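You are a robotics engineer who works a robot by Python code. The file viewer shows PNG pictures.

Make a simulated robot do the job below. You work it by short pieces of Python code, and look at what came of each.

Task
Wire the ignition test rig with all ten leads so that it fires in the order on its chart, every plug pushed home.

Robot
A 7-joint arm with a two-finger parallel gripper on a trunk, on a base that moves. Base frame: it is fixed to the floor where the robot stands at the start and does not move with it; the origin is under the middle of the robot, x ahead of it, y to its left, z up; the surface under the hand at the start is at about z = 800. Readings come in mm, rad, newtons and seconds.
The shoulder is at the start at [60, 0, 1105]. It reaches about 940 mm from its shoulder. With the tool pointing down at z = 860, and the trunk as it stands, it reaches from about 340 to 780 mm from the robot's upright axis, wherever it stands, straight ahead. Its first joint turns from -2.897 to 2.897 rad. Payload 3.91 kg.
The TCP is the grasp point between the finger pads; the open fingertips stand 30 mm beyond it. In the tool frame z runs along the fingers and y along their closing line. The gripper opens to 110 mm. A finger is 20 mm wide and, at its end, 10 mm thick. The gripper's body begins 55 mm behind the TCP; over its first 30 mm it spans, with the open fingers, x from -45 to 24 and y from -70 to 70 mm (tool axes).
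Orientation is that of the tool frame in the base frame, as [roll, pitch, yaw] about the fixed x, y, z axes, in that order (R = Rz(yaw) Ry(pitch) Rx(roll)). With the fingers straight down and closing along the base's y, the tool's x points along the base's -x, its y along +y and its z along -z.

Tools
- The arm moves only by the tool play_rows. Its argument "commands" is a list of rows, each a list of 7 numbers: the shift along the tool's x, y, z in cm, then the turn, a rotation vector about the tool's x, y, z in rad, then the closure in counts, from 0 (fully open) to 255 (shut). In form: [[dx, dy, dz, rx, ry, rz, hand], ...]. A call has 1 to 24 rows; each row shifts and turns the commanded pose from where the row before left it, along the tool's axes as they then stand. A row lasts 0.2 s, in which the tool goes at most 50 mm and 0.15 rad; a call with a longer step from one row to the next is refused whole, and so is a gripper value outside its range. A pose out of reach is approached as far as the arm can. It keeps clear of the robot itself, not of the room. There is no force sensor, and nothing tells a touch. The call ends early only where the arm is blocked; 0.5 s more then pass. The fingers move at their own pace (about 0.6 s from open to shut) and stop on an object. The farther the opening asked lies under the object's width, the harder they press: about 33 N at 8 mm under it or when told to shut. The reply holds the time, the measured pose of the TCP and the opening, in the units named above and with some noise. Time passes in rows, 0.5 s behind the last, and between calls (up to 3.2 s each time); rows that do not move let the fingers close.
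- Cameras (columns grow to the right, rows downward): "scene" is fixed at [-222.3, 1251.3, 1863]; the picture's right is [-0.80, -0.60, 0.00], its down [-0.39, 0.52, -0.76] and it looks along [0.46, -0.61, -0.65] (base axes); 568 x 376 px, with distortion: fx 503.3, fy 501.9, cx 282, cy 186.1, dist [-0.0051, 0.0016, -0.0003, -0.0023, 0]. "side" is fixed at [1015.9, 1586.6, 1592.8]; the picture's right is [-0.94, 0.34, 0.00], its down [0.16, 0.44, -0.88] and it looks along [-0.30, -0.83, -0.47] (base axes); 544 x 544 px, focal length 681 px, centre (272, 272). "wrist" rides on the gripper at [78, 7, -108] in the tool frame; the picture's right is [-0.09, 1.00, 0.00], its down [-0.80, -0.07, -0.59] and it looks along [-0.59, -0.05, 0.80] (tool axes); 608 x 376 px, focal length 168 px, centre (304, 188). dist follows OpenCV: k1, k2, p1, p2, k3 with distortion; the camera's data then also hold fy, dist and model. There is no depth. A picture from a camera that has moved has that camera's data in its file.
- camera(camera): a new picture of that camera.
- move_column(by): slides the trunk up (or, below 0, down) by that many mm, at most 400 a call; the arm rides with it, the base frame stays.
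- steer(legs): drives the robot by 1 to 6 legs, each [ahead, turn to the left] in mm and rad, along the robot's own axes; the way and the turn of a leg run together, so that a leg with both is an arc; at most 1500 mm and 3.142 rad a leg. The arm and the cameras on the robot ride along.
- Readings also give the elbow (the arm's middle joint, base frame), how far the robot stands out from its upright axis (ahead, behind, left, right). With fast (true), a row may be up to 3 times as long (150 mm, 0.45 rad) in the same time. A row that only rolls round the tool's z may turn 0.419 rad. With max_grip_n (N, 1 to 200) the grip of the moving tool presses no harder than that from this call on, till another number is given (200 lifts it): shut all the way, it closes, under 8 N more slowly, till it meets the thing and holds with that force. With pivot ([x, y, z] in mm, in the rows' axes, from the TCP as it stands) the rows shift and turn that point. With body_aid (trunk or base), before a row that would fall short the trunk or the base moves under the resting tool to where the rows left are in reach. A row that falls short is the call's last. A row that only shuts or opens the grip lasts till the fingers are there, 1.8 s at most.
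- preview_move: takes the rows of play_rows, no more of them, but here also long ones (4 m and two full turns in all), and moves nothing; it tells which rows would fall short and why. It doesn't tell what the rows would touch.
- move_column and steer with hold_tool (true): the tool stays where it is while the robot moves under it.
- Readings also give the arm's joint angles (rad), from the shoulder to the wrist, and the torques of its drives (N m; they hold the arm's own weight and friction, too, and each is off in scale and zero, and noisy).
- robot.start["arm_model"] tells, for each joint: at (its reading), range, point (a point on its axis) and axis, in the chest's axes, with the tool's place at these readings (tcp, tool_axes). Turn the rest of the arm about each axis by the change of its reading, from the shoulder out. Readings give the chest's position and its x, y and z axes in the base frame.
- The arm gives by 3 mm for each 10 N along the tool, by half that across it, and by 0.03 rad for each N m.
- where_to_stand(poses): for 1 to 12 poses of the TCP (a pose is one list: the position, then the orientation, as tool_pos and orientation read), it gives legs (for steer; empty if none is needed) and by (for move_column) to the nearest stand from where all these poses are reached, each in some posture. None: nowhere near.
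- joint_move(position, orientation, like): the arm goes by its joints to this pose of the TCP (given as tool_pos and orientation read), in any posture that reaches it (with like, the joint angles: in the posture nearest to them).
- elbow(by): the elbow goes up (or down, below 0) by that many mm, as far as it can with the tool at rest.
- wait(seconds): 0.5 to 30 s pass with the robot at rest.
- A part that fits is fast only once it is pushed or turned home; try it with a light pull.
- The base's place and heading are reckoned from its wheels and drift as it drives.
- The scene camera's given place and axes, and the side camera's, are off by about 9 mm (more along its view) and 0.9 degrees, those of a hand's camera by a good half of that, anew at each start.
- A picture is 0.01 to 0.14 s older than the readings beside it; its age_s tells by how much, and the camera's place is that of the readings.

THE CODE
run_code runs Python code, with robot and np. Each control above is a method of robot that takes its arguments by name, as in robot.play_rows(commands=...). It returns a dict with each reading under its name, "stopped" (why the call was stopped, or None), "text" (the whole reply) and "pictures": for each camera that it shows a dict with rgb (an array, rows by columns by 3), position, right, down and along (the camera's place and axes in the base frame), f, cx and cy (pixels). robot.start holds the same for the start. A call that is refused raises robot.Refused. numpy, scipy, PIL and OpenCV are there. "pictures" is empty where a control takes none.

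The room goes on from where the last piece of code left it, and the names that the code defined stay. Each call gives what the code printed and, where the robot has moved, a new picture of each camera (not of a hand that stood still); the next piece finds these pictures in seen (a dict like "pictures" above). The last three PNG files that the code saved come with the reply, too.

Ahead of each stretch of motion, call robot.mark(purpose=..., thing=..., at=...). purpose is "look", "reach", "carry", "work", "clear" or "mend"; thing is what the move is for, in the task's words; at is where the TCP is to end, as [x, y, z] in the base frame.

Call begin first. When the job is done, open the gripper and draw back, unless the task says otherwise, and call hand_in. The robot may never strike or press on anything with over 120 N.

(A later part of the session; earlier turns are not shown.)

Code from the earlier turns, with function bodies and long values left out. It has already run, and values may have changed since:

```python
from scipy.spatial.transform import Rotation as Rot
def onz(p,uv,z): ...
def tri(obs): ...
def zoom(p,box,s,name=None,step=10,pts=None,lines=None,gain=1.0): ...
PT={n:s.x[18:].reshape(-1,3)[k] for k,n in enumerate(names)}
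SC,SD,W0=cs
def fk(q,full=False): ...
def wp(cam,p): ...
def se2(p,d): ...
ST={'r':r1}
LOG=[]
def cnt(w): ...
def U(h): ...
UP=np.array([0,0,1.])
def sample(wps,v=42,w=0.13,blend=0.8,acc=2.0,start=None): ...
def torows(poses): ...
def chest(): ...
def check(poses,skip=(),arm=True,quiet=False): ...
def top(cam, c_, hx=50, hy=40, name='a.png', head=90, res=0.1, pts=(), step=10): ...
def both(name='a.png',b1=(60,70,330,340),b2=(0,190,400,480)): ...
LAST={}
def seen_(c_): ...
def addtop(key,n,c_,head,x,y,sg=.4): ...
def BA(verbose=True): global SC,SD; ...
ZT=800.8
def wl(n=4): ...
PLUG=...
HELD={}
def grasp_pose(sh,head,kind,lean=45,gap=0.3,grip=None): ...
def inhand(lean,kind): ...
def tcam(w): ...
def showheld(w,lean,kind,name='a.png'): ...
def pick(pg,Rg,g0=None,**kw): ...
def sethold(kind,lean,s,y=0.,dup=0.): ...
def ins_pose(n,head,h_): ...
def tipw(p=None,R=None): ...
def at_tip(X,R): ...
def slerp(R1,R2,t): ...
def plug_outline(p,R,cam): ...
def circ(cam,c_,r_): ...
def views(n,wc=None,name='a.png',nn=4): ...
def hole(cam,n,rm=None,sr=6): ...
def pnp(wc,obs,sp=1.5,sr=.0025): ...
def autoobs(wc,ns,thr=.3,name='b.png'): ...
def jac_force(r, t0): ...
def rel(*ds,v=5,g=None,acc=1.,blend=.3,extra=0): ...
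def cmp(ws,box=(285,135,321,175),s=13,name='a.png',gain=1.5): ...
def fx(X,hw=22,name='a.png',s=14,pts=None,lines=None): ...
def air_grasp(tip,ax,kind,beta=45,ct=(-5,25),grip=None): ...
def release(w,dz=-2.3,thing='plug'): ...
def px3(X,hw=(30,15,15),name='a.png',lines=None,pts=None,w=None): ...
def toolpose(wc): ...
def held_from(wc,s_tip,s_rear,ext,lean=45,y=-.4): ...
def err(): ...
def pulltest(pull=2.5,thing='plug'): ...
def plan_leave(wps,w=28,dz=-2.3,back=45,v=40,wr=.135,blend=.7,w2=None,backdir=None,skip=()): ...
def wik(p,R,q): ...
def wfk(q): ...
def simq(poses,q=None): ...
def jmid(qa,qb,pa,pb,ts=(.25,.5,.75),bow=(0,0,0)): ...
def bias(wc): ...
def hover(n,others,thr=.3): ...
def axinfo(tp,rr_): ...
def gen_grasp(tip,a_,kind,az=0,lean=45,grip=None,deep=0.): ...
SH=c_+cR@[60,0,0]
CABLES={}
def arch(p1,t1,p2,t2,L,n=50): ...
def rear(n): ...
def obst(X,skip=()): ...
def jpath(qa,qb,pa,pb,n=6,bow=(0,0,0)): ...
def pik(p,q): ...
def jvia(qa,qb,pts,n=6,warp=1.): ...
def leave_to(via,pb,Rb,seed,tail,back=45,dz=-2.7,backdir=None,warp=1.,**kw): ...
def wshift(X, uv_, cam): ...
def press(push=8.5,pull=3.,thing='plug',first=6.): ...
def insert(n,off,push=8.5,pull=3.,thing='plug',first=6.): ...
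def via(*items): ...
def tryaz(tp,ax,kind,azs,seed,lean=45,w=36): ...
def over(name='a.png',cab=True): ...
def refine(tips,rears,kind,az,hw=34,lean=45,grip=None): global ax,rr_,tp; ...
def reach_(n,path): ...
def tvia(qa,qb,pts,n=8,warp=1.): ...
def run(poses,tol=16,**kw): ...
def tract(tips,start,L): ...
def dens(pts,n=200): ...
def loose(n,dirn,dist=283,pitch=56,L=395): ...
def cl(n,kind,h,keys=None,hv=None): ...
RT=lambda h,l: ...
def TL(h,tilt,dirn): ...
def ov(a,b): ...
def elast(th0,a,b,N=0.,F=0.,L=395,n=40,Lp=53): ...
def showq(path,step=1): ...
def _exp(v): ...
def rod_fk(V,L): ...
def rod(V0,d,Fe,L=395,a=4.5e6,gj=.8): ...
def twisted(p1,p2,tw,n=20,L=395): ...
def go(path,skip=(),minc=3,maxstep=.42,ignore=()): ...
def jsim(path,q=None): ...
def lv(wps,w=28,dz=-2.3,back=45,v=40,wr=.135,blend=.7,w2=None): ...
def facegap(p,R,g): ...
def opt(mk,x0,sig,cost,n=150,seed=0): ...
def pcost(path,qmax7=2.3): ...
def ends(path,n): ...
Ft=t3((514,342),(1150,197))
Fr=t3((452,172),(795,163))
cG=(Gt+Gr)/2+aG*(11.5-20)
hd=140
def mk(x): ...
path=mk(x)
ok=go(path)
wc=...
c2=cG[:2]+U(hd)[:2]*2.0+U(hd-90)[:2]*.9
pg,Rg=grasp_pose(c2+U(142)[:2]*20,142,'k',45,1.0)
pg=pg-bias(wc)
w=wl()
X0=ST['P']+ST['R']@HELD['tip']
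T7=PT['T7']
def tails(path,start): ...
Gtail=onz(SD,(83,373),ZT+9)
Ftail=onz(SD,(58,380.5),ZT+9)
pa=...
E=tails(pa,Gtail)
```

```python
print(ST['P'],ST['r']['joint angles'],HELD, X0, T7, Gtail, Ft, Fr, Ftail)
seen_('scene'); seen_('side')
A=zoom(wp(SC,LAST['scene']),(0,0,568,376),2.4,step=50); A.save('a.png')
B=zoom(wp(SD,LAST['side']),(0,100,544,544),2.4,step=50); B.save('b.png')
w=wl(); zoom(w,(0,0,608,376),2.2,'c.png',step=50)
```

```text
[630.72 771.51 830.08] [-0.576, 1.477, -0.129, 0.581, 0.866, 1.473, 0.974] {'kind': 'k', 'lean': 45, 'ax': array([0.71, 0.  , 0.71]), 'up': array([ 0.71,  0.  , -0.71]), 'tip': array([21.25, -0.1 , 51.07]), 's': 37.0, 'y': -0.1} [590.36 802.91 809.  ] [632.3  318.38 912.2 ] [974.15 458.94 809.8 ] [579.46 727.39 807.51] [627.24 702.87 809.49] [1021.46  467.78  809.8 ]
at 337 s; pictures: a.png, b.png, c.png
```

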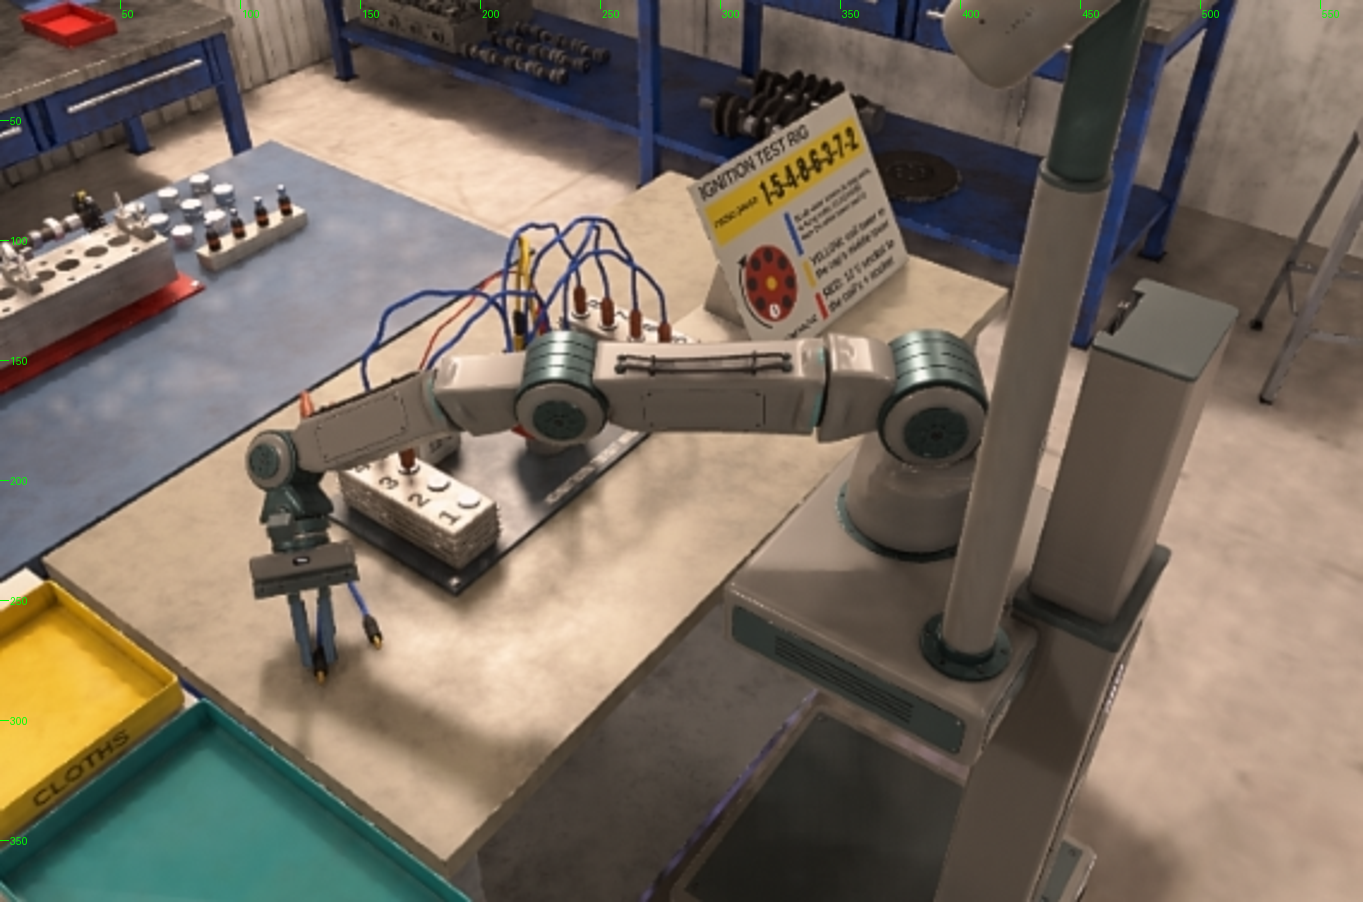

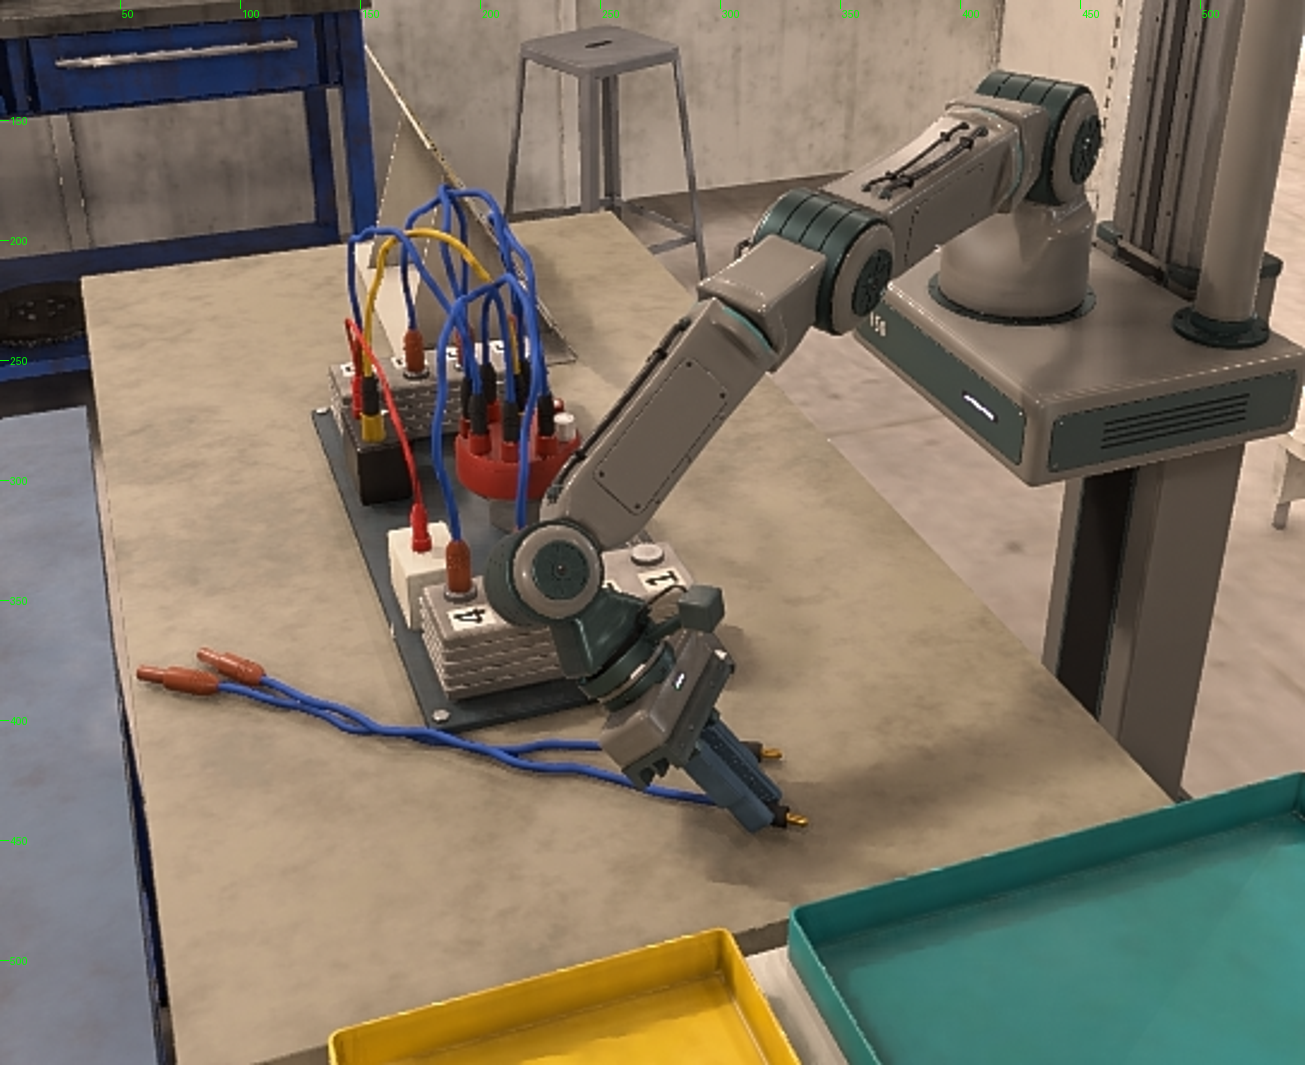

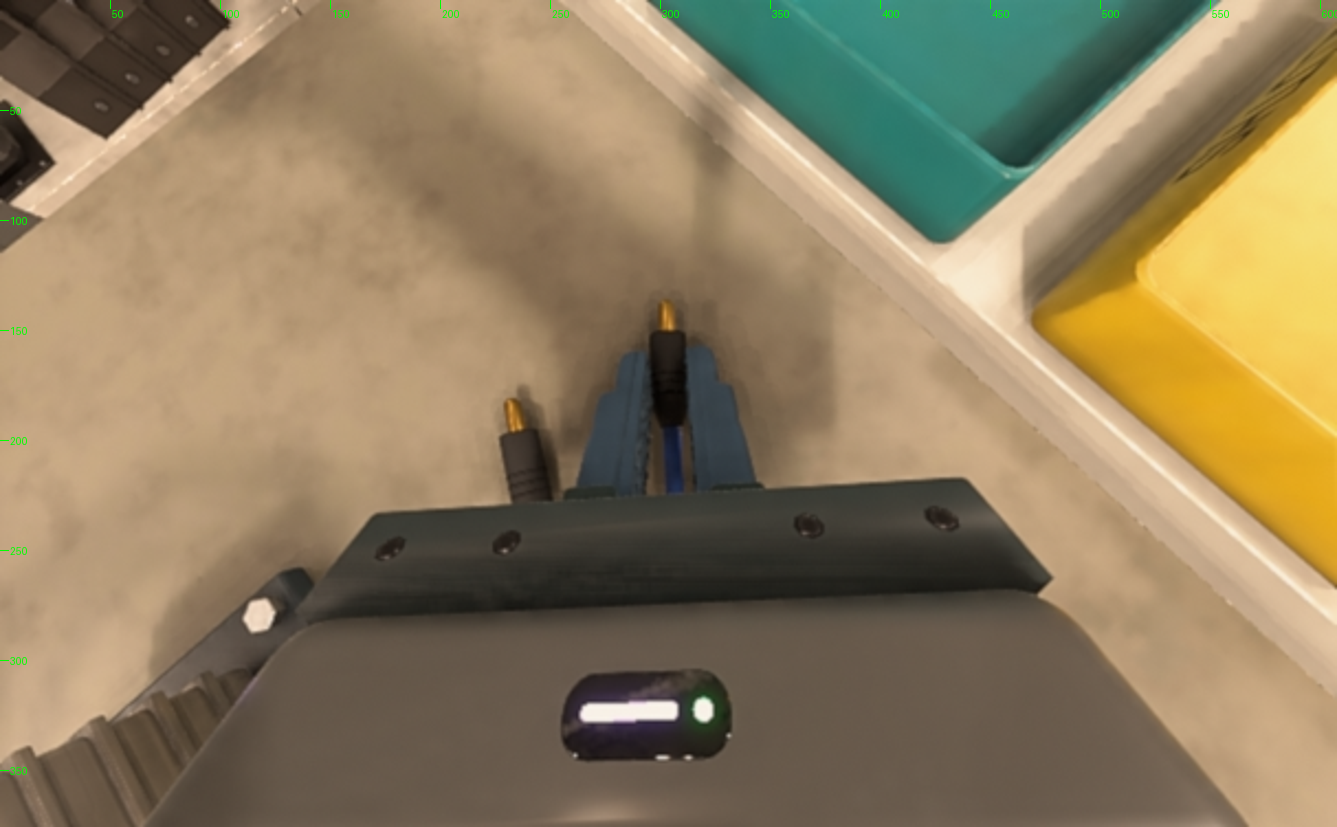

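```python
go(pa); showq(pa,2)
tl=tails(pa,Gtail); print(tl[::20].round())
print(CABLES.keys())
```

```text
15 rows; nearest [(('fing', 'table'), (8.8, 0)), (('fing', '~Fplug'), (41.4, 0)), (('fing', 'tray'), (44.6, 3)), (('body', 'table'), (46.1, 0)), (('body', '~Fplug'), (46.4, 0)), (('arm', '~3'), (80.6, 0))]
 q end [-2.3   0.88 -0.92  1.77 -0.02  1.13  2.03  0.    0.  ] 
 min [-2.3   0.85 -0.92  0.64 -0.02  0.97  0.97  0.    0.  ] 
 max [-0.6   1.43 -0.14  1.77  0.86  1.45  2.03  0.06  0.01]  max step [0.15 0.11 0.08 0.14 0.09 0.09 0.12]
OK 0.15 0.1
[626. 776. 838.] z [-0.54  0.42 -0.72] [-0.6   1.43 -0.14  0.64  0.86  1.45  0.97] 0.0
[584. 807. 884.] z [-0.44  0.32 -0.84] [-0.76  1.21 -0.21  0.92  0.79  1.29  0.99] 0.0
[521. 841. 919.] z [-0.26  0.18 -0.95] [-1.    1.05 -0.32  1.1   0.66  1.15  1.11] 0.1
[454. 848. 943.] z [-0.05  0.04 -1.  ] [-1.27  0.93 -0.45  1.3   0.51  1.02  1.27] 0.0
[385. 844. 963.] z [ 0.17 -0.09 -0.98] [-1.57  0.88 -0.61  1.43  0.32  0.97  1.48] 0.0
[314. 813. 978.] z [ 0.36 -0.2  -0.91] [-1.87  0.85 -0.76  1.59  0.16  0.98  1.71] 0.0
[243. 768. 991.] z [ 0.53 -0.3  -0.79] [-2.17  0.86 -0.88  1.73  0.03  1.06  1.93] 0.0
[208. 745. 997.] z [ 0.6  -0.35 -0.72] [-2.3   0.88 -0.92  1.77 -0.02  1.13  2.03] 0.0
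[[949. 481.]
 [928. 500.]
 [903. 522.]
 [875. 546.]
 [847. 570.]
 [820. 592.]
 [794. 611.]
 [767. 630.]
 [739. 647.]
 [712. 662.]
 [689. 673.]
 [666. 682.]
 [643. 689.]
 [619. 695.]
 [592. 700.]]
dict_keys(['red', 'yel', '8', '4', '6', '3', '7', '5', 'Fplug'])
at 337 s; pictures: none, as the robot has not moved
```

```python
p_,R_=ins_pose('T7',-15,9)
robot.mark(purpose="carry",thing="blue lead's black plug to the cap tower for cylinder 2",at=[round(x) for x in p_])
run(pa)
seen_('scene'); seen_('side')
A=zoom(wp(SC,LAST['scene']),(60,60,400,376),2.8,step=20); A.save('a.png')
B=zoom(wp(SD,LAST['side']),(30,160,510,500),2.8,step=20); B.save('b.png')
```

```text
t 341.3 cmd [207.57 745.18 996.5 ] err [-1.57 -1.08 -3.1 ] [-0.34 -0.21  0.05] w 13.6 q [-1.916, 0.695, -0.339, 1.768, -0.436, 1.21, 2.414] chest z 1105.2 elbow [58.2, 554.3, 1376.7]
at 341 s; pictures: scene, wrist, side, a.png, b.png
```

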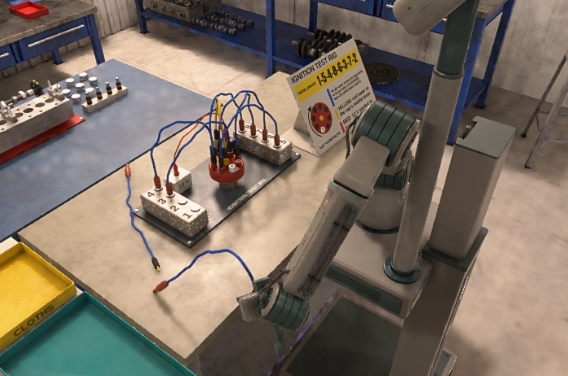

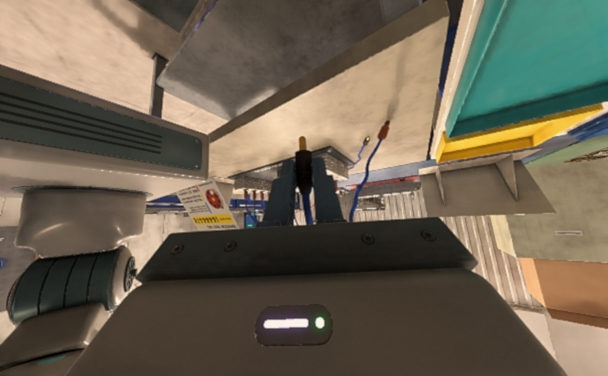

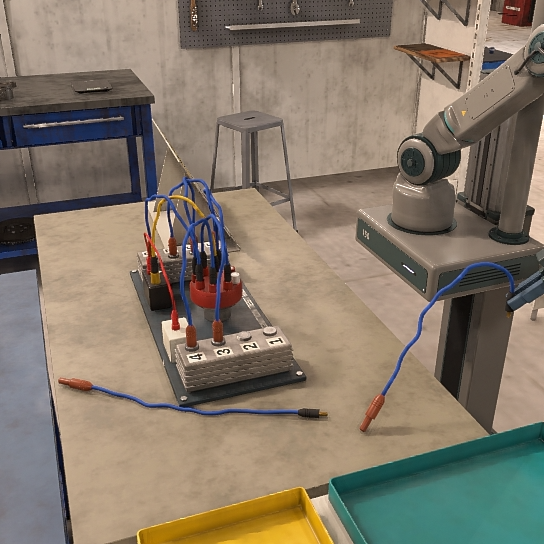

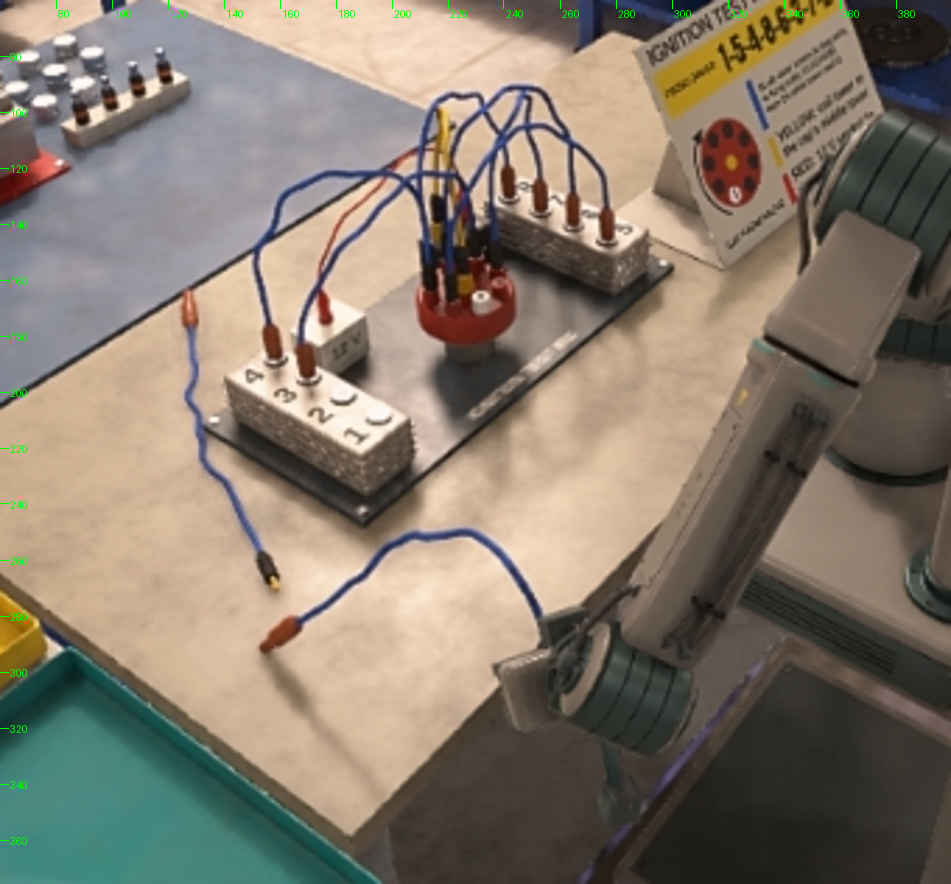

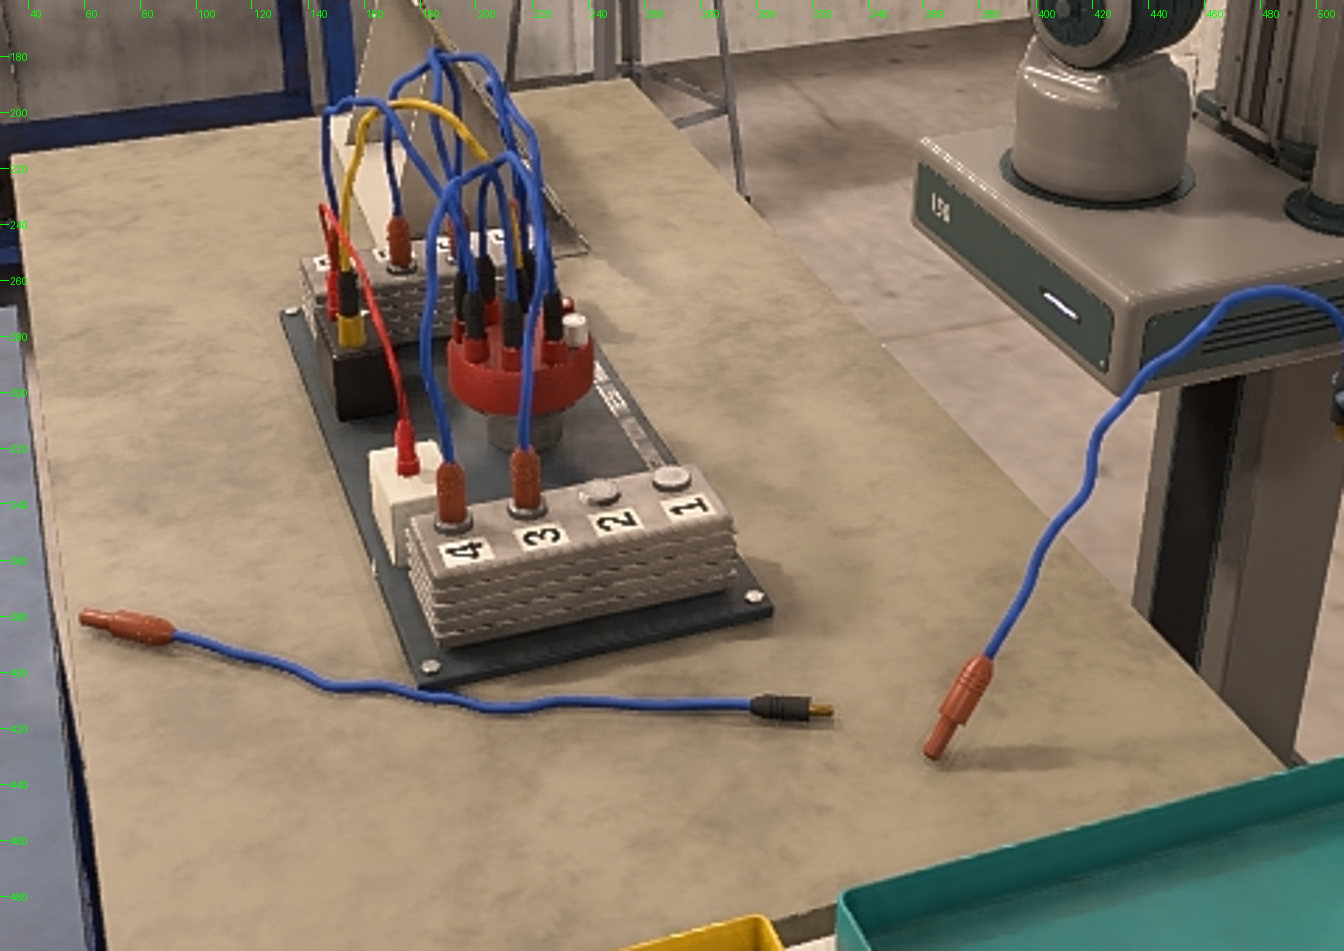

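```python
def ab(a,b): 
    X,e_=tri([(SC,(60+a[0]/2.8,60+a[1]/2.8)),(SD,(30+b[0]/2.8,160+b[1]/2.8))]); return X,e_
Gt,e_=ab((263,650),(931,756)); print(Gt,e_)
print(ab((277,588),(832,711)),ab((261,552),(752,706)))
for h in (-25,-15,-5,5): print(h,end=' '); p_,R_=ins_pose('T7',h,-PLUG['k']['pin']); print([(k,v[0]) for k,v in check([(p_,R_,cnt(26))],skip=('T7',),arm=False,quiet=True)[:4]])
h=-15
p_,R_=ins_pose('T7',h,9)
pb=sample(via(((330,560,950),RT(-35,45)),((430,460,950),RT(-35,45)),((540,375,948),RT(-25,45)),(T7+UP*28-U(h)*25,RT(h,45),.7))+[(p_,R_,255,.4)],v=42,blend=.8)
go(pb,skip=('T7',)); showq(pb,2)
tl=tails(pb,Gt); print(tl[::20].round(),tl[-1])
```

```text
[534.47 782.99 804.14] [array([ 0. , -0.2]), array([0.2, 0.3])]
(array([577.02, 725.86, 808.04]), [array([-0. ,  0.2]), array([-0.2, -0.3])]) (array([623.68, 704.32, 808.97]), [array([-0.1,  0.5]), array([-0.4, -0.6])])
-25 [(('fing', 'T0'), 7.9), (('fing', 'plugTC'), 15.1), (('fing', 'plugT6'), 15.8), (('fing', 'TC'), 19.9)]
-15 [(('fing', 'T0'), 7.9), (('fing', 'plugT6'), 13.4), (('fing', 'plugTC'), 18.8), (('fing', '~7'), 21.6)]
-5 [(('fing', 'T0'), 7.9), (('fing', 'plugT6'), 10.2), (('fing', '~7'), 19.3), (('fing', 'T6'), 21.6)]
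5 [(('fing', 'plugT6'), 6.4), (('fing', 'T0'), 8.8), (('fing', '~7'), 16.7), (('fing', 'T6'), 18.8)]
19 rows; nearest [(('fing', 'plugT6'), (15.6, 18)), (('fing', '~7'), (18.0, 18)), (('fing', 'plugTC'), (20.2, 18)), (('fing', '~yel'), (23.9, 18)), (('fing', 'T0'), (32.3, 18)), (('fing', '~5'), (34.7, 18))]
 q end [-0.34  0.42 -0.2   2.41 -2.57  0.47  3.    0.    0.02] 
 min [-1.91  0.34 -0.98  1.8  -2.57  0.32  2.41  0.    0.  ] 
 max [-0.34  0.67 -0.2   2.57 -0.44  1.2   3.    0.03  0.03]  max step [0.32 0.06 0.24 0.12 0.38 0.12 0.23]
OK 0.38 0.0
[213. 737. 997.] z [ 0.6  -0.35 -0.72] [-1.91  0.67 -0.35  1.8  -0.44  1.2   2.41] 0.0
[249. 676. 998.] z [ 0.59 -0.37 -0.71] [-1.9   0.57 -0.4   2.01 -0.5   1.09  2.45] 0.0
[ 292.  608. 1000.] z [ 0.58 -0.39 -0.71] [-1.88  0.46 -0.47  2.23 -0.59  0.98  2.49] 0.0
[ 341.  545. 1001.] z [ 0.58 -0.41 -0.71] [-1.82  0.39 -0.57  2.39 -0.73  0.85  2.51] 0.0
[ 398.  488. 1001.] z [ 0.58 -0.4  -0.71] [-1.73  0.36 -0.7   2.5  -0.94  0.71  2.52] 0.0
[ 458.  435. 1000.] z [ 0.61 -0.36 -0.71] [-1.61  0.37 -0.88  2.56 -1.29  0.5   2.57] 0.0
[518. 387. 998.] z [ 0.64 -0.3  -0.71] [-1.41  0.43 -0.98  2.56 -1.94  0.32  2.91] 0.0
[564. 349. 994.] z [ 0.67 -0.23 -0.71] [-0.81  0.34 -0.56  2.52 -2.36  0.42  3.  ] 0.0
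[599. 328. 982.] z [ 0.68 -0.19 -0.71] [-0.42  0.38 -0.27  2.45 -2.54  0.45  3.  ] 0.0
[612. 324. 972.] z [ 0.68 -0.18 -0.71] [-0.34  0.42 -0.2   2.41 -2.57  0.47  3.  ] 0.0
[[534. 783.]
 [534. 783.]
 [534. 783.]
 [534. 783.]
 [534. 783.]
 [534. 783.]
 [534. 783.]
 [534. 783.]
 [534. 783.]
 [533. 777.]
 [529. 760.]
 [527. 740.]
 [527. 716.]
 [529. 690.]
 [534. 664.]] [538.16 645.09]
at 341 s; pictures: none, as the robot has not moved
```

```python
for j in robot.start['arm_model']['joints'] if 'joints' in robot.start['arm_model'] else []: print(j['range'])
last=None
for P,R,r in LOG[-95:]:
    if last is None or np.linalg.norm(P-last)>40:
        print(r['t'],P.round(),'h',round(np.degrees(np.arctan2(R[1,2],R[0,2]))),'zz',R[2,2].round(2),r['joint angles'],r['chest position'][2]); last=P
```

```text
135.3 [533. 382. 862.] h -90 zz -0.71 [-0.251, 0.876, 0.307, 2.0, -1.028, 1.131, -0.169] 1103.9
140.3 [489.  74. 960.] h 50 zz -0.9 [1.546, 0.637, 0.869, 2.168, -0.033, 0.552, -1.688] 1105.8
143.1 [755. 133. 952.] h 10 zz -0.71 [0.953, 0.864, 0.73, 1.841, 0.468, -0.061, -1.23] 1105.8
146.4 [760. 133. 907.] h 10 zz -0.71 [0.976, 0.974, 0.764, 1.827, 0.489, -0.133, -1.333] 1105.4
152.4 [558. 358. 887.] h 10 zz -0.99 [-0.377, 0.581, -0.309, 2.255, 0.817, 0.234, 0.126] 1104.3
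157.9 [698. 368. 971.] h -55 zz -0.71 [-1.152, 1.14, -1.204, 1.84, 0.513, 0.508, 0.972] 1103.8
167.2 [375. 675. 862.] h 89 zz -0.71 [-1.031, 0.787, -0.274, 2.396, 2.347, 0.93, 0.162] 1105.8
172.8 [764. 550. 950.] h -60 zz -0.71 [-1.021, 1.302, -1.025, 1.093, 0.206, 1.059, 1.534] 1105.4
176.4 [765. 545. 908.] h -60 zz -0.71 [-1.014, 1.349, -1.005, 1.096, 0.215, 1.012, 1.562] 1104.1
182.6 [510. 391. 886.] h -47 zz -0.95 [-0.848, 0.614, -0.534, 2.358, 0.035, 0.141, 0.45] 1104.5
187.0 [667. 380. 970.] h -18 zz -0.71 [-0.977, 0.703, -0.834, 2.194, 0.134, -0.188, 0.641] 1104.5
196.1 [644. 805. 864.] h 129 zz -0.71 [-0.59, 1.393, -0.087, 0.663, 0.904, 1.321, 1.14] 1104.9
202.9 [454. 338. 984.] h 0 zz -1.0 [-0.621, 0.201, -0.562, 2.447, 0.202, 0.534, -0.564] 1105.3
206.2 [423. -41. 987.] h 30 zz -0.77 [0.756, 0.579, -0.572, 2.063, 1.133, 1.164, -2.58] 1105.1
208.2 [ 488.   56. 1069.] h 11 zz -0.76 [0.456, 0.171, -0.52, 2.321, 1.239, 0.757, -2.672] 1105.3
209.5 [ 497.   96. 1119.] h 8 zz -0.73 [0.368, -0.026, -0.466, 2.367, 1.145, 0.642, -2.463] 1105.3
213.6 [704. 131. 956.] h 18 zz -0.71 [0.29, 0.67, -0.265, 1.958, 1.759, 0.668, -2.313] 1105.3
217.1 [707. 132. 912.] h 18 zz -0.71 [0.298, 0.756, -0.255, 1.95, 1.876, 0.695, -2.435] 1104.8
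223.8 [416.  96. 863.] h -103 zz -0.71 [-0.613, 1.096, -0.908, 2.449, 0.342, 0.051, -1.677] 1104.9
229.8 [ 618.  225. 1068.] h 42 zz -0.71 [0.288, 0.305, -0.202, 2.147, 1.257, 0.817, -2.157] 1105.2
232.3 [693. 304. 971.] h 42 zz -0.71 [0.164, 0.586, -0.089, 2.04, 1.613, 0.649, -2.372] 1105.3
241.4 [480. 462. 896.] h 45 zz -1.0 [-0.602, 0.506, -0.213, 2.344, 0.51, 0.26, 0.986] 1105.0
248.0 [652. 131. 950.] h 17 zz -0.71 [0.532, 0.592, -0.023, 2.129, 1.862, 0.574, -2.559] 1104.0
252.0 [655. 131. 906.] h 17 zz -0.71 [0.536, 0.691, -0.021, 2.112, 1.977, 0.618, -2.697] 1105.6
258.9 [438. 117. 863.] h 90 zz -0.71 [0.377, 0.949, -0.599, 2.03, 0.956, 1.309, -0.119] 1104.6
265.5 [666. 298. 971.] h -3 zz -0.71 [-0.597, 0.597, -0.712, 2.283, -0.496, -0.478, 0.757] 1105.1
276.4 [506. 131. 896.] h -66 zz -0.93 [-0.143, 0.586, -0.532, 2.377, -0.531, 0.007, 0.485] 1105.4
282.6 [710. 548. 950.] h -52 zz -0.71 [-0.744, 0.904, -0.183, 1.452, -0.812, 0.972, 2.1] 1104.2
285.9 [713. 545. 906.] h -52 zz -0.71 [-0.75, 0.976, -0.199, 1.436, -0.82, 0.93, 2.143] 1103.9
291.3 [476. 279. 892.] h -68 zz -0.98 [-0.126, 0.469, -0.115, 2.468, -0.744, 0.194, 1.244] 1104.8
296.0 [634. 298. 971.] h -4 zz -0.71 [-0.838, 0.695, -0.983, 2.384, -0.607, -0.611, 0.984] 1105.3
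305.3 [477. 286. 863.] h 96 zz -0.71 [0.653, 0.792, 0.216, 2.227, 0.782, 0.749, 0.286] 1103.6
311.2 [601. 142. 950.] h -20 zz -0.71 [-0.157, 0.56, -0.576, 2.403, -0.34, -0.572, 0.518] 1103.6
314.4 [604. 141. 907.] h -20 zz -0.71 [-0.15, 0.695, -0.567, 2.395, -0.304, -0.702, 0.539] 1104.9
319.3 [490. -92. 886.] h -27 zz -0.91 [0.464, 0.785, -0.602, 2.042, -1.504, -0.541, 0.606] 1104.3
325.9 [633. 373. 972.] h 0 zz -0.71 [-0.581, 0.482, -0.45, 2.361, -0.005, -0.426, 0.29] 1104.7
335.2 [636. 764. 863.] h 140 zz -0.71 [-0.572, 1.375, -0.138, 0.707, 0.874, 1.457, 0.96] 1105.6
341.3 [208. 745. 997.] h -30 zz -0.72 [-1.916, 0.695, -0.339, 1.768, -0.436, 1.21, 2.414] 1105.2
at 341 s; pictures: none, as the robot has not moved
```

```python
def mk(x):
    p_,R_=ins_pose('T7',x[8],9)
    return sample(via(((340+x[0],570+x[1],950),RT(x[2],x[3])),((470+x[4],430+x[5],950),RT(x[6],x[7])),(T7+UP*28-U(x[8])*25,RT(x[8],45),.7))+[(p_,R_,255,.4)],v=42,blend=.8)
def cost(path,x): return pcost(path,1.6)+max(0,abs(x[8]+13)-10)*.05+max(0,abs(x[3]-42)-12)*.03+max(0,abs(x[7]-42)-12)*.03+max(0,np.abs(x[[0,1,4,5]]).max()-50)*.01
res=[]
for sd,x0 in enumerate([[0,0,10,45,0,0,15,45,-10],[0,0,25,45,0,0,10,45,-10],[0,0,-10,45,0,0,5,45,-10],[20,20,-50,45,20,20,-50,45,-20]]):
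    x,c=opt(mk,x0,[15,15,10,6,15,15,10,6,4],cost,n=110,seed=sd); Q,me=jsim(mk(x)); print(round(c,2),x.round(),len(Q),Q[-1],np.abs(np.diff(Q,axis=0)).max().round(2)); res.append((c,x))
```

```text
3.45 [-18. -25. -40.  33.  23.  50.  -9.  35. -19.] 21 [-0.48  0.44 -0.32  2.4  -2.45  0.44  3.  ] 0.27
3.35 [ -8.  11. -29.  47.  27.  47. -19.  45. -23.] 21 [-0.6   0.46 -0.43  2.38 -2.35  0.41  3.  ] 0.19
0.7 [ -7.   0. -52.  33.  37.  19. -61.  31.  -6.] 26 [-1.18  1.12 -1.39  2.44 -0.84 -0.89  1.58] 0.26
3.44 [ 15. -38. -50.  44. -28.  28. -42.  53. -23.] 21 [-0.6   0.46 -0.43  2.38 -2.35  0.41  3.  ] 0.28
at 341 s; pictures: none, as the robot has not moved
```

```python
c_,cR=chest(); qs=np.array(ST['r']['joint angles'])
def FKW(q):
    p,R=fk(q)[:2]; return cR@p+c_,cR@R
h=-15
p_,R_=ins_pose('T7',h,9); pm=at_tip(T7+UP*36-U(h)*45,RT(h,45))
qe,e1,e2=wik(pm,RT(h,45),np.array([-.8,.6,-.8,2.4,-.45,-.55,1.0])); print(qe,e1,e2)
for s in np.linspace(0,1,11):
    p,R=FKW(qs+(qe-qs)*s); a_=R@HELD['ax']; print(round(s,1),(p+R@HELD['tip']).round(),'z',R[:,2],'ax',a_,'y',R[:,1],np.linalg.norm(p-R[:,2]*205-SH).round())
```

```text
[-1.22  0.54 -1.12  2.53 -0.17 -0.34  0.8 ] 0.01238905743727077 3.3693088604023414e-05
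0.0 [224. 734. 940.] z [ 0.6  -0.35 -0.72] ax [-0.01  0.   -1.  ] y [ 0.5   0.87 -0.  ] 522.0
0.1 [279. 720. 926.] z [ 0.55 -0.34 -0.76] ax [-0.1 -0.  -1. ] y [ 0.48  0.88 -0.05] 502.0
0.2 [333. 699. 915.] z [ 0.5  -0.32 -0.8 ] ax [-0.16  0.   -0.99] y [ 0.45  0.89 -0.07] 481.0
0.3 [383. 672. 907.] z [ 0.47 -0.29 -0.83] ax [-0.21  0.02 -0.98] y [ 0.42  0.9  -0.08] 460.0
0.4 [431. 638. 903.] z [ 0.46 -0.25 -0.85] ax [-0.24  0.04 -0.97] y [ 0.39  0.92 -0.06] 438.0
0.5 [473. 598. 902.] z [ 0.46 -0.21 -0.86] ax [-0.25  0.06 -0.97] y [ 0.36  0.93 -0.04] 415.0
0.6 [511. 553. 905.] z [ 0.48 -0.18 -0.86] ax [-0.24  0.07 -0.97] y [ 0.33  0.94 -0.01] 392.0
0.7 [542. 503. 911.] z [ 0.52 -0.15 -0.84] ax [-0.2   0.08 -0.98] y [0.3  0.95 0.02] 368.0
0.8 [566. 448. 920.] z [ 0.57 -0.14 -0.81] ax [-0.15  0.07 -0.99] y [0.28 0.96 0.03] 344.0
0.9 [582. 390. 932.] z [ 0.62 -0.15 -0.77] ax [-0.08  0.05 -1.  ] y [0.26 0.96 0.03] 319.0
1.0 [589. 330. 948.] z [ 0.68 -0.18 -0.71] ax [-0.  0. -1.] y [0.26 0.97 0.  ] 294.0
at 341 s; pictures: none, as the robot has not moved
```

```python
from scipy.optimize import least_squares
def tipsolve(X,q,tip=None):
    tip=HELD['tip'] if tip is None else tip; q=np.array(q,float)
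    def f(v):
        qq=q.copy(); qq[[0,1,3]]=v; p,R=FKW(qq); return p+R@tip-X
    q[[0,1,3]]=least_squares(f,q[[0,1,3]]).x; return q
def ikq3(p,R,q,q3):
    q=np.array(q,float); q[2]=q3; idx=[0,1,3,4,5,6]
    def f(v):
        qq=q.copy(); qq[idx]=v; p2,R2=FKW(qq); return np.r_[(p2-p)/300,Rot.from_matrix(R2@R.T).as_rotvec()]
    q[idx]=least_squares(f,q[idx]).x; return q
for q3 in(-.4,-.6,-.8,-1.): print(ikq3(p_,R_,[-.8,.6,-.8,2.4,-.45,-.55,1.0],q3))
qe=ikq3(pm,RT(h,45),[-.8,.6,-.8,2.4,-.45,-.55,1.0],-.7); print(qe)
TP=dens([ST['P']+ST['R']@HELD['tip'],(370,600,950),(500,450,950),pm+RT(h,45)@HELD['tip']],11); q=qs.copy()
for s,X in zip(np.linspace(0,1,11),TP):
    qq=qs+(qe-qs)*s; q=tipsolve(X,qq); p,R=FKW(q); print(round(s,1),X.round(),'z',R[:,2],'ax',R@HELD['ax'],'y',R[:,1],q,np.linalg.norm(p-R[:,2]*205-SH).round())
```

```text
[-0.52  0.44 -0.4   2.41  0.45 -0.43  0.02]
[-0.69  0.49 -0.6   2.41  0.27 -0.4   0.25]
[-0.86  0.56 -0.8   2.41  0.02 -0.38  0.56]
[-1.02  0.67 -1.    2.41 -0.31 -0.4   0.97]
[-0.87  0.34 -0.7   2.53  0.47 -0.38  0.06]
0.0 [225. 735. 945.] z [ 0.6  -0.35 -0.72] ax [-0.02  0.01 -1.  ] y [0.51 0.86 0.  ] [-1.91  0.68 -0.34  1.77 -0.44  1.21  2.41] 521.0
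0.1 [265. 698. 946.] z [ 0.44 -0.34 -0.83] ax [-0.22  0.02 -0.97] y [ 0.49  0.87 -0.09] [-1.79  0.55 -0.38  1.92 -0.35  1.05  2.18] 481.0
0.2 [305. 661. 948.] z [ 0.29 -0.28 -0.92] ax [-0.38  0.09 -0.92] y [ 0.48  0.87 -0.11] [-1.65  0.44 -0.41  2.05 -0.25  0.89  1.94] 443.0
0.3 [345. 623. 949.] z [ 0.19 -0.17 -0.97] ax [-0.47  0.19 -0.86] y [ 0.48  0.88 -0.06] [-1.5   0.34 -0.45  2.17 -0.16  0.73  1.71] 407.0
0.4 [383. 585. 950.] z [ 0.16 -0.05 -0.99] ax [-0.5   0.31 -0.81] y [0.49 0.87 0.03] [-1.34  0.25 -0.48  2.28 -0.07  0.57  1.47] 373.0
0.5 [419. 543. 950.] z [ 0.19  0.05 -0.98] ax [-0.46  0.4  -0.79] y [0.5  0.86 0.14] [-1.19  0.19 -0.52  2.38  0.02  0.42  1.24] 342.0
0.6 [455. 502. 950.] z [ 0.28  0.11 -0.96] ax [-0.39  0.45 -0.8 ] y [0.49 0.84 0.24] [-1.07  0.15 -0.56  2.46  0.11  0.26  1.  ] 317.0
0.7 [491. 461. 950.] z [ 0.39  0.11 -0.91] ax [-0.29  0.45 -0.85] y [0.45 0.85 0.29] [-0.97  0.15 -0.59  2.51  0.2   0.1   0.77] 301.0
0.8 [524. 418. 950.] z [ 0.51  0.05 -0.86] ax [-0.19  0.38 -0.91] y [0.39 0.88 0.28] [-0.91  0.17 -0.63  2.54  0.29 -0.06  0.53] 291.0
0.9 [556. 374. 949.] z [ 0.6  -0.05 -0.79] ax [-0.09  0.23 -0.97] y [0.32 0.93 0.19] [-0.87  0.24 -0.66  2.55  0.38 -0.22  0.3 ] 288.0
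1.0 [589. 330. 948.] z [ 0.68 -0.18 -0.71] ax [-0.  0. -1.] y [ 0.26  0.97 -0.  ] [-0.87  0.34 -0.7   2.53  0.47 -0.38  0.06] 294.0
at 341 s; pictures: none, as the robot has not moved
```

```python
h=-13
p_,R_=ins_pose('T7',h,9); Xm=T7+UP*30-U(h)*22+U(h+90)*4; pm=at_tip(Xm,RT(h,45))
qe=ikq3(pm,RT(h,45),[-.8,.6,-.8,2.4,-.45,-.55,1.0],-.9); print(qe)
TP=dens([ST['P']+ST['R']@HELD['tip'],(400,620,950),(535,470,950),Xm],6); W=[]
for s,X in list(zip(np.linspace(0,1,6),TP))[1:]:
    q=tipsolve(X,qs+(qe-qs)*s); p,R=FKW(q); print(round(s,1),X.round(),'z',R[:,2],'ax',R@HELD['ax'],q,np.linalg.norm(p-R[:,2]*205-SH).round()); W.append((p,R,255))
W[-1]=(pm,RT(h,45),255,.8)
pb=sample(W+[(p_,R_,255,.4)],v=42,blend=.9)
go(pb,skip=('T7',)); showq(pb,2)
print(robot.preview_move(commands=torows(pb))['text'])
tl=tails(pb,Gt); print(tl[-1])
```

```text
[-0.98  0.48 -0.9   2.47  0.   -0.35  0.53]
0.2 [321. 672. 948.] z [ 0.4  -0.28 -0.87] ax [-0.27  0.07 -0.96] [-1.71  0.48 -0.45  2.02 -0.35  0.9   2.04] 452.0
0.4 [413. 605. 950.] z [ 0.3  -0.12 -0.95] ax [-0.38  0.23 -0.9 ] [-1.47  0.34 -0.56  2.2  -0.26  0.58  1.66] 398.0
0.6 [490. 520. 950.] z [ 0.36  0.01 -0.93] ax [-0.33  0.34 -0.88] [-1.25  0.27 -0.68  2.36 -0.17  0.27  1.29] 351.0
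0.8 [558. 428. 948.] z [ 0.53  0.   -0.85] ax [-0.17  0.29 -0.94] [-1.08  0.3  -0.79  2.44 -0.09 -0.04  0.91] 323.0
1.0 [612. 327. 942.] z [ 0.69 -0.16 -0.71] ax [-0.  0. -1.] [-0.98  0.48 -0.9   2.47  0.   -0.35  0.53] 312.0
19 rows; nearest [(('fing', 'plugT6'), (15.1, 18)), (('fing', '~7'), (17.5, 18)), (('fing', 'plugTC'), (20.7, 18)), (('fing', '~yel'), (24.4, 18)), (('fing', 'T0'), (32.3, 18)), (('fing', 'plugT1'), (35.3, 18))]
 q end [-1.14  0.85 -1.2   2.42 -0.66 -0.54  1.38  0.06  0.01] 
 min [-1.9   0.24 -1.23  1.8  -0.77 -0.54  1.38  0.    0.  ] 
 max [-1.08  0.85 -0.34  2.47 -0.4   1.18  2.39  0.06  0.01]  max step [0.1  0.13 0.2  0.08 0.13 0.14 0.11]
OK 0.2 0.1
[216. 740. 997.] z [ 0.59 -0.34 -0.73] [-1.9   0.66 -0.34  1.8  -0.44  1.18  2.39] 0.0
[ 278.  702. 1000.] z [ 0.48 -0.31 -0.82] [-1.75  0.53 -0.35  1.96 -0.43  1.    2.24] 0.0
[ 346.  656. 1003.] z [ 0.38 -0.24 -0.9 ] [-1.57  0.41 -0.37  2.1  -0.42  0.81  2.03] 0.0
[ 409.  604. 1005.] z [ 0.32 -0.13 -0.94] [-1.37  0.32 -0.41  2.21 -0.4   0.61  1.82] 0.0
[ 463.  542. 1005.] z [ 0.35 -0.04 -0.94] [-1.19  0.26 -0.47  2.32 -0.43  0.4   1.64] 0.0
[ 511.  475. 1003.] z [ 0.43  0.   -0.9 ] [-1.08  0.24 -0.59  2.4  -0.56  0.18  1.55] 0.0
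[ 550.  412. 1000.] z [ 0.55 -0.03 -0.84] [-1.22  0.37 -0.96  2.45 -0.77 -0.08  1.58] 0.0
[577. 361. 995.] z [ 0.64 -0.11 -0.76] [-1.27  0.61 -1.19  2.47 -0.74 -0.33  1.46] 0.1
[601. 330. 983.] z [ 0.69 -0.16 -0.71] [-1.19  0.8  -1.23  2.45 -0.68 -0.5   1.38] 0.0
[612. 323. 972.] z [ 0.69 -0.16 -0.71] [-1.14  0.85 -1.2   2.42 -0.66 -0.54  1.38] 0.1
every row is in reach
[553.84 649.2 ]
at 341 s; pictures: scene, wrist, side
```

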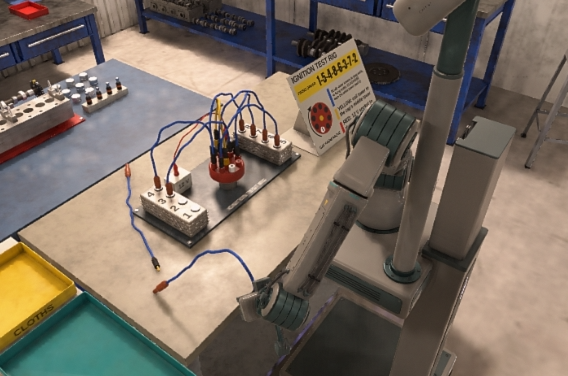

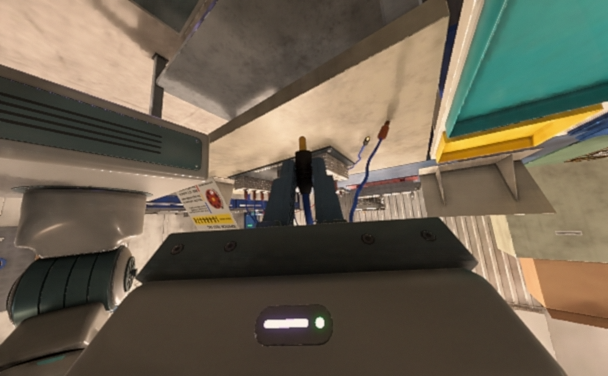

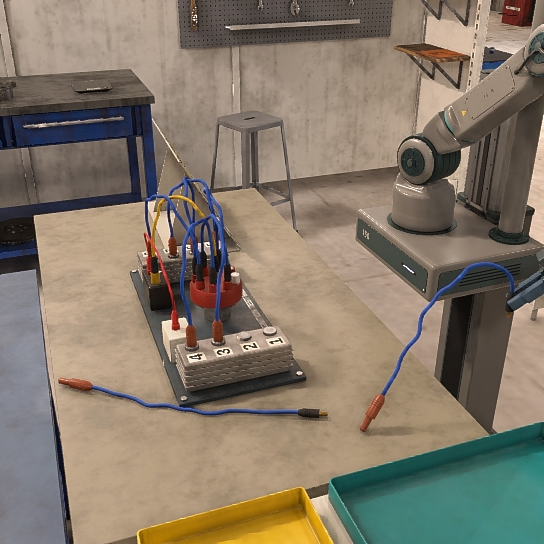

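```python
qe=ikq3(pm,RT(h,45),[-.8,.6,-.8,2.4,-.45,-.55,1.0],-.72)
W=[]
for s,X in list(zip(np.linspace(0,1,6),TP))[1:]:
    q=tipsolve(X,qs+(qe-qs)*s); p,R=FKW(q); W.append((p,R,255))
W[-1]=(pm,RT(h,45),255,.8)
pb=sample(W+[(p_,R_,255,.4)],v=42,blend=.9)
ok=go(pb,skip=('T7',)); Q,me=jsim(pb)
if ok and Q[-1,5]<0 and 'every row' in robot.preview_move(commands=torows(pb))['text']:
    run(pb+pb[-1:])
    off=hover('T7',['T0'])
    over('c.png',cab=False)
```

```text
19 rows; nearest [(('fing', 'plugT6'), (15.1, 18)), (('fing', '~7'), (17.5, 18)), (('fing', 'plugTC'), (20.7, 18)), (('fing', '~yel'), (24.4, 18)), (('fing', 'T0'), (32.3, 18)), (('fing', 'plugT1'), (35.3, 18))]
 q end [-1.09  0.76 -1.11  2.42 -0.53 -0.48  1.19  0.06  0.01] 
 min [-1.9   0.23 -1.15  1.8  -0.58 -0.48  1.19  0.    0.  ] 
 max [-0.96  0.76 -0.34  2.47 -0.29  1.18  2.39  0.06  0.02]  max step [0.11 0.11 0.2  0.08 0.12 0.12 0.13]
OK 0.2 0.1
t 345.6 cmd [611.78 323.22 972.35] err [-0.18  0.78 -1.45] [-0.42 -0.11 -0.31] w 13.6 q [-1.091, 0.766, -1.11, 2.423, -0.517, -0.48, 1.189] chest z 1103.7 elbow [297.8, 532.8, 1366.9]
tip est [-0.35  0.1   8.04]
pnp shift [-0.57 -0.47 -1.04 -0.    0.03 -0.01] sd [1.39 0.5  0.87] res {'T0': (-0.0, -0.1)}
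tip off [-0.95 -0.4   6.94] axis tilt [ 0.09 -0.29]
at 347 s; pictures: scene, wrist, side, a.png, b.png, c.png
```

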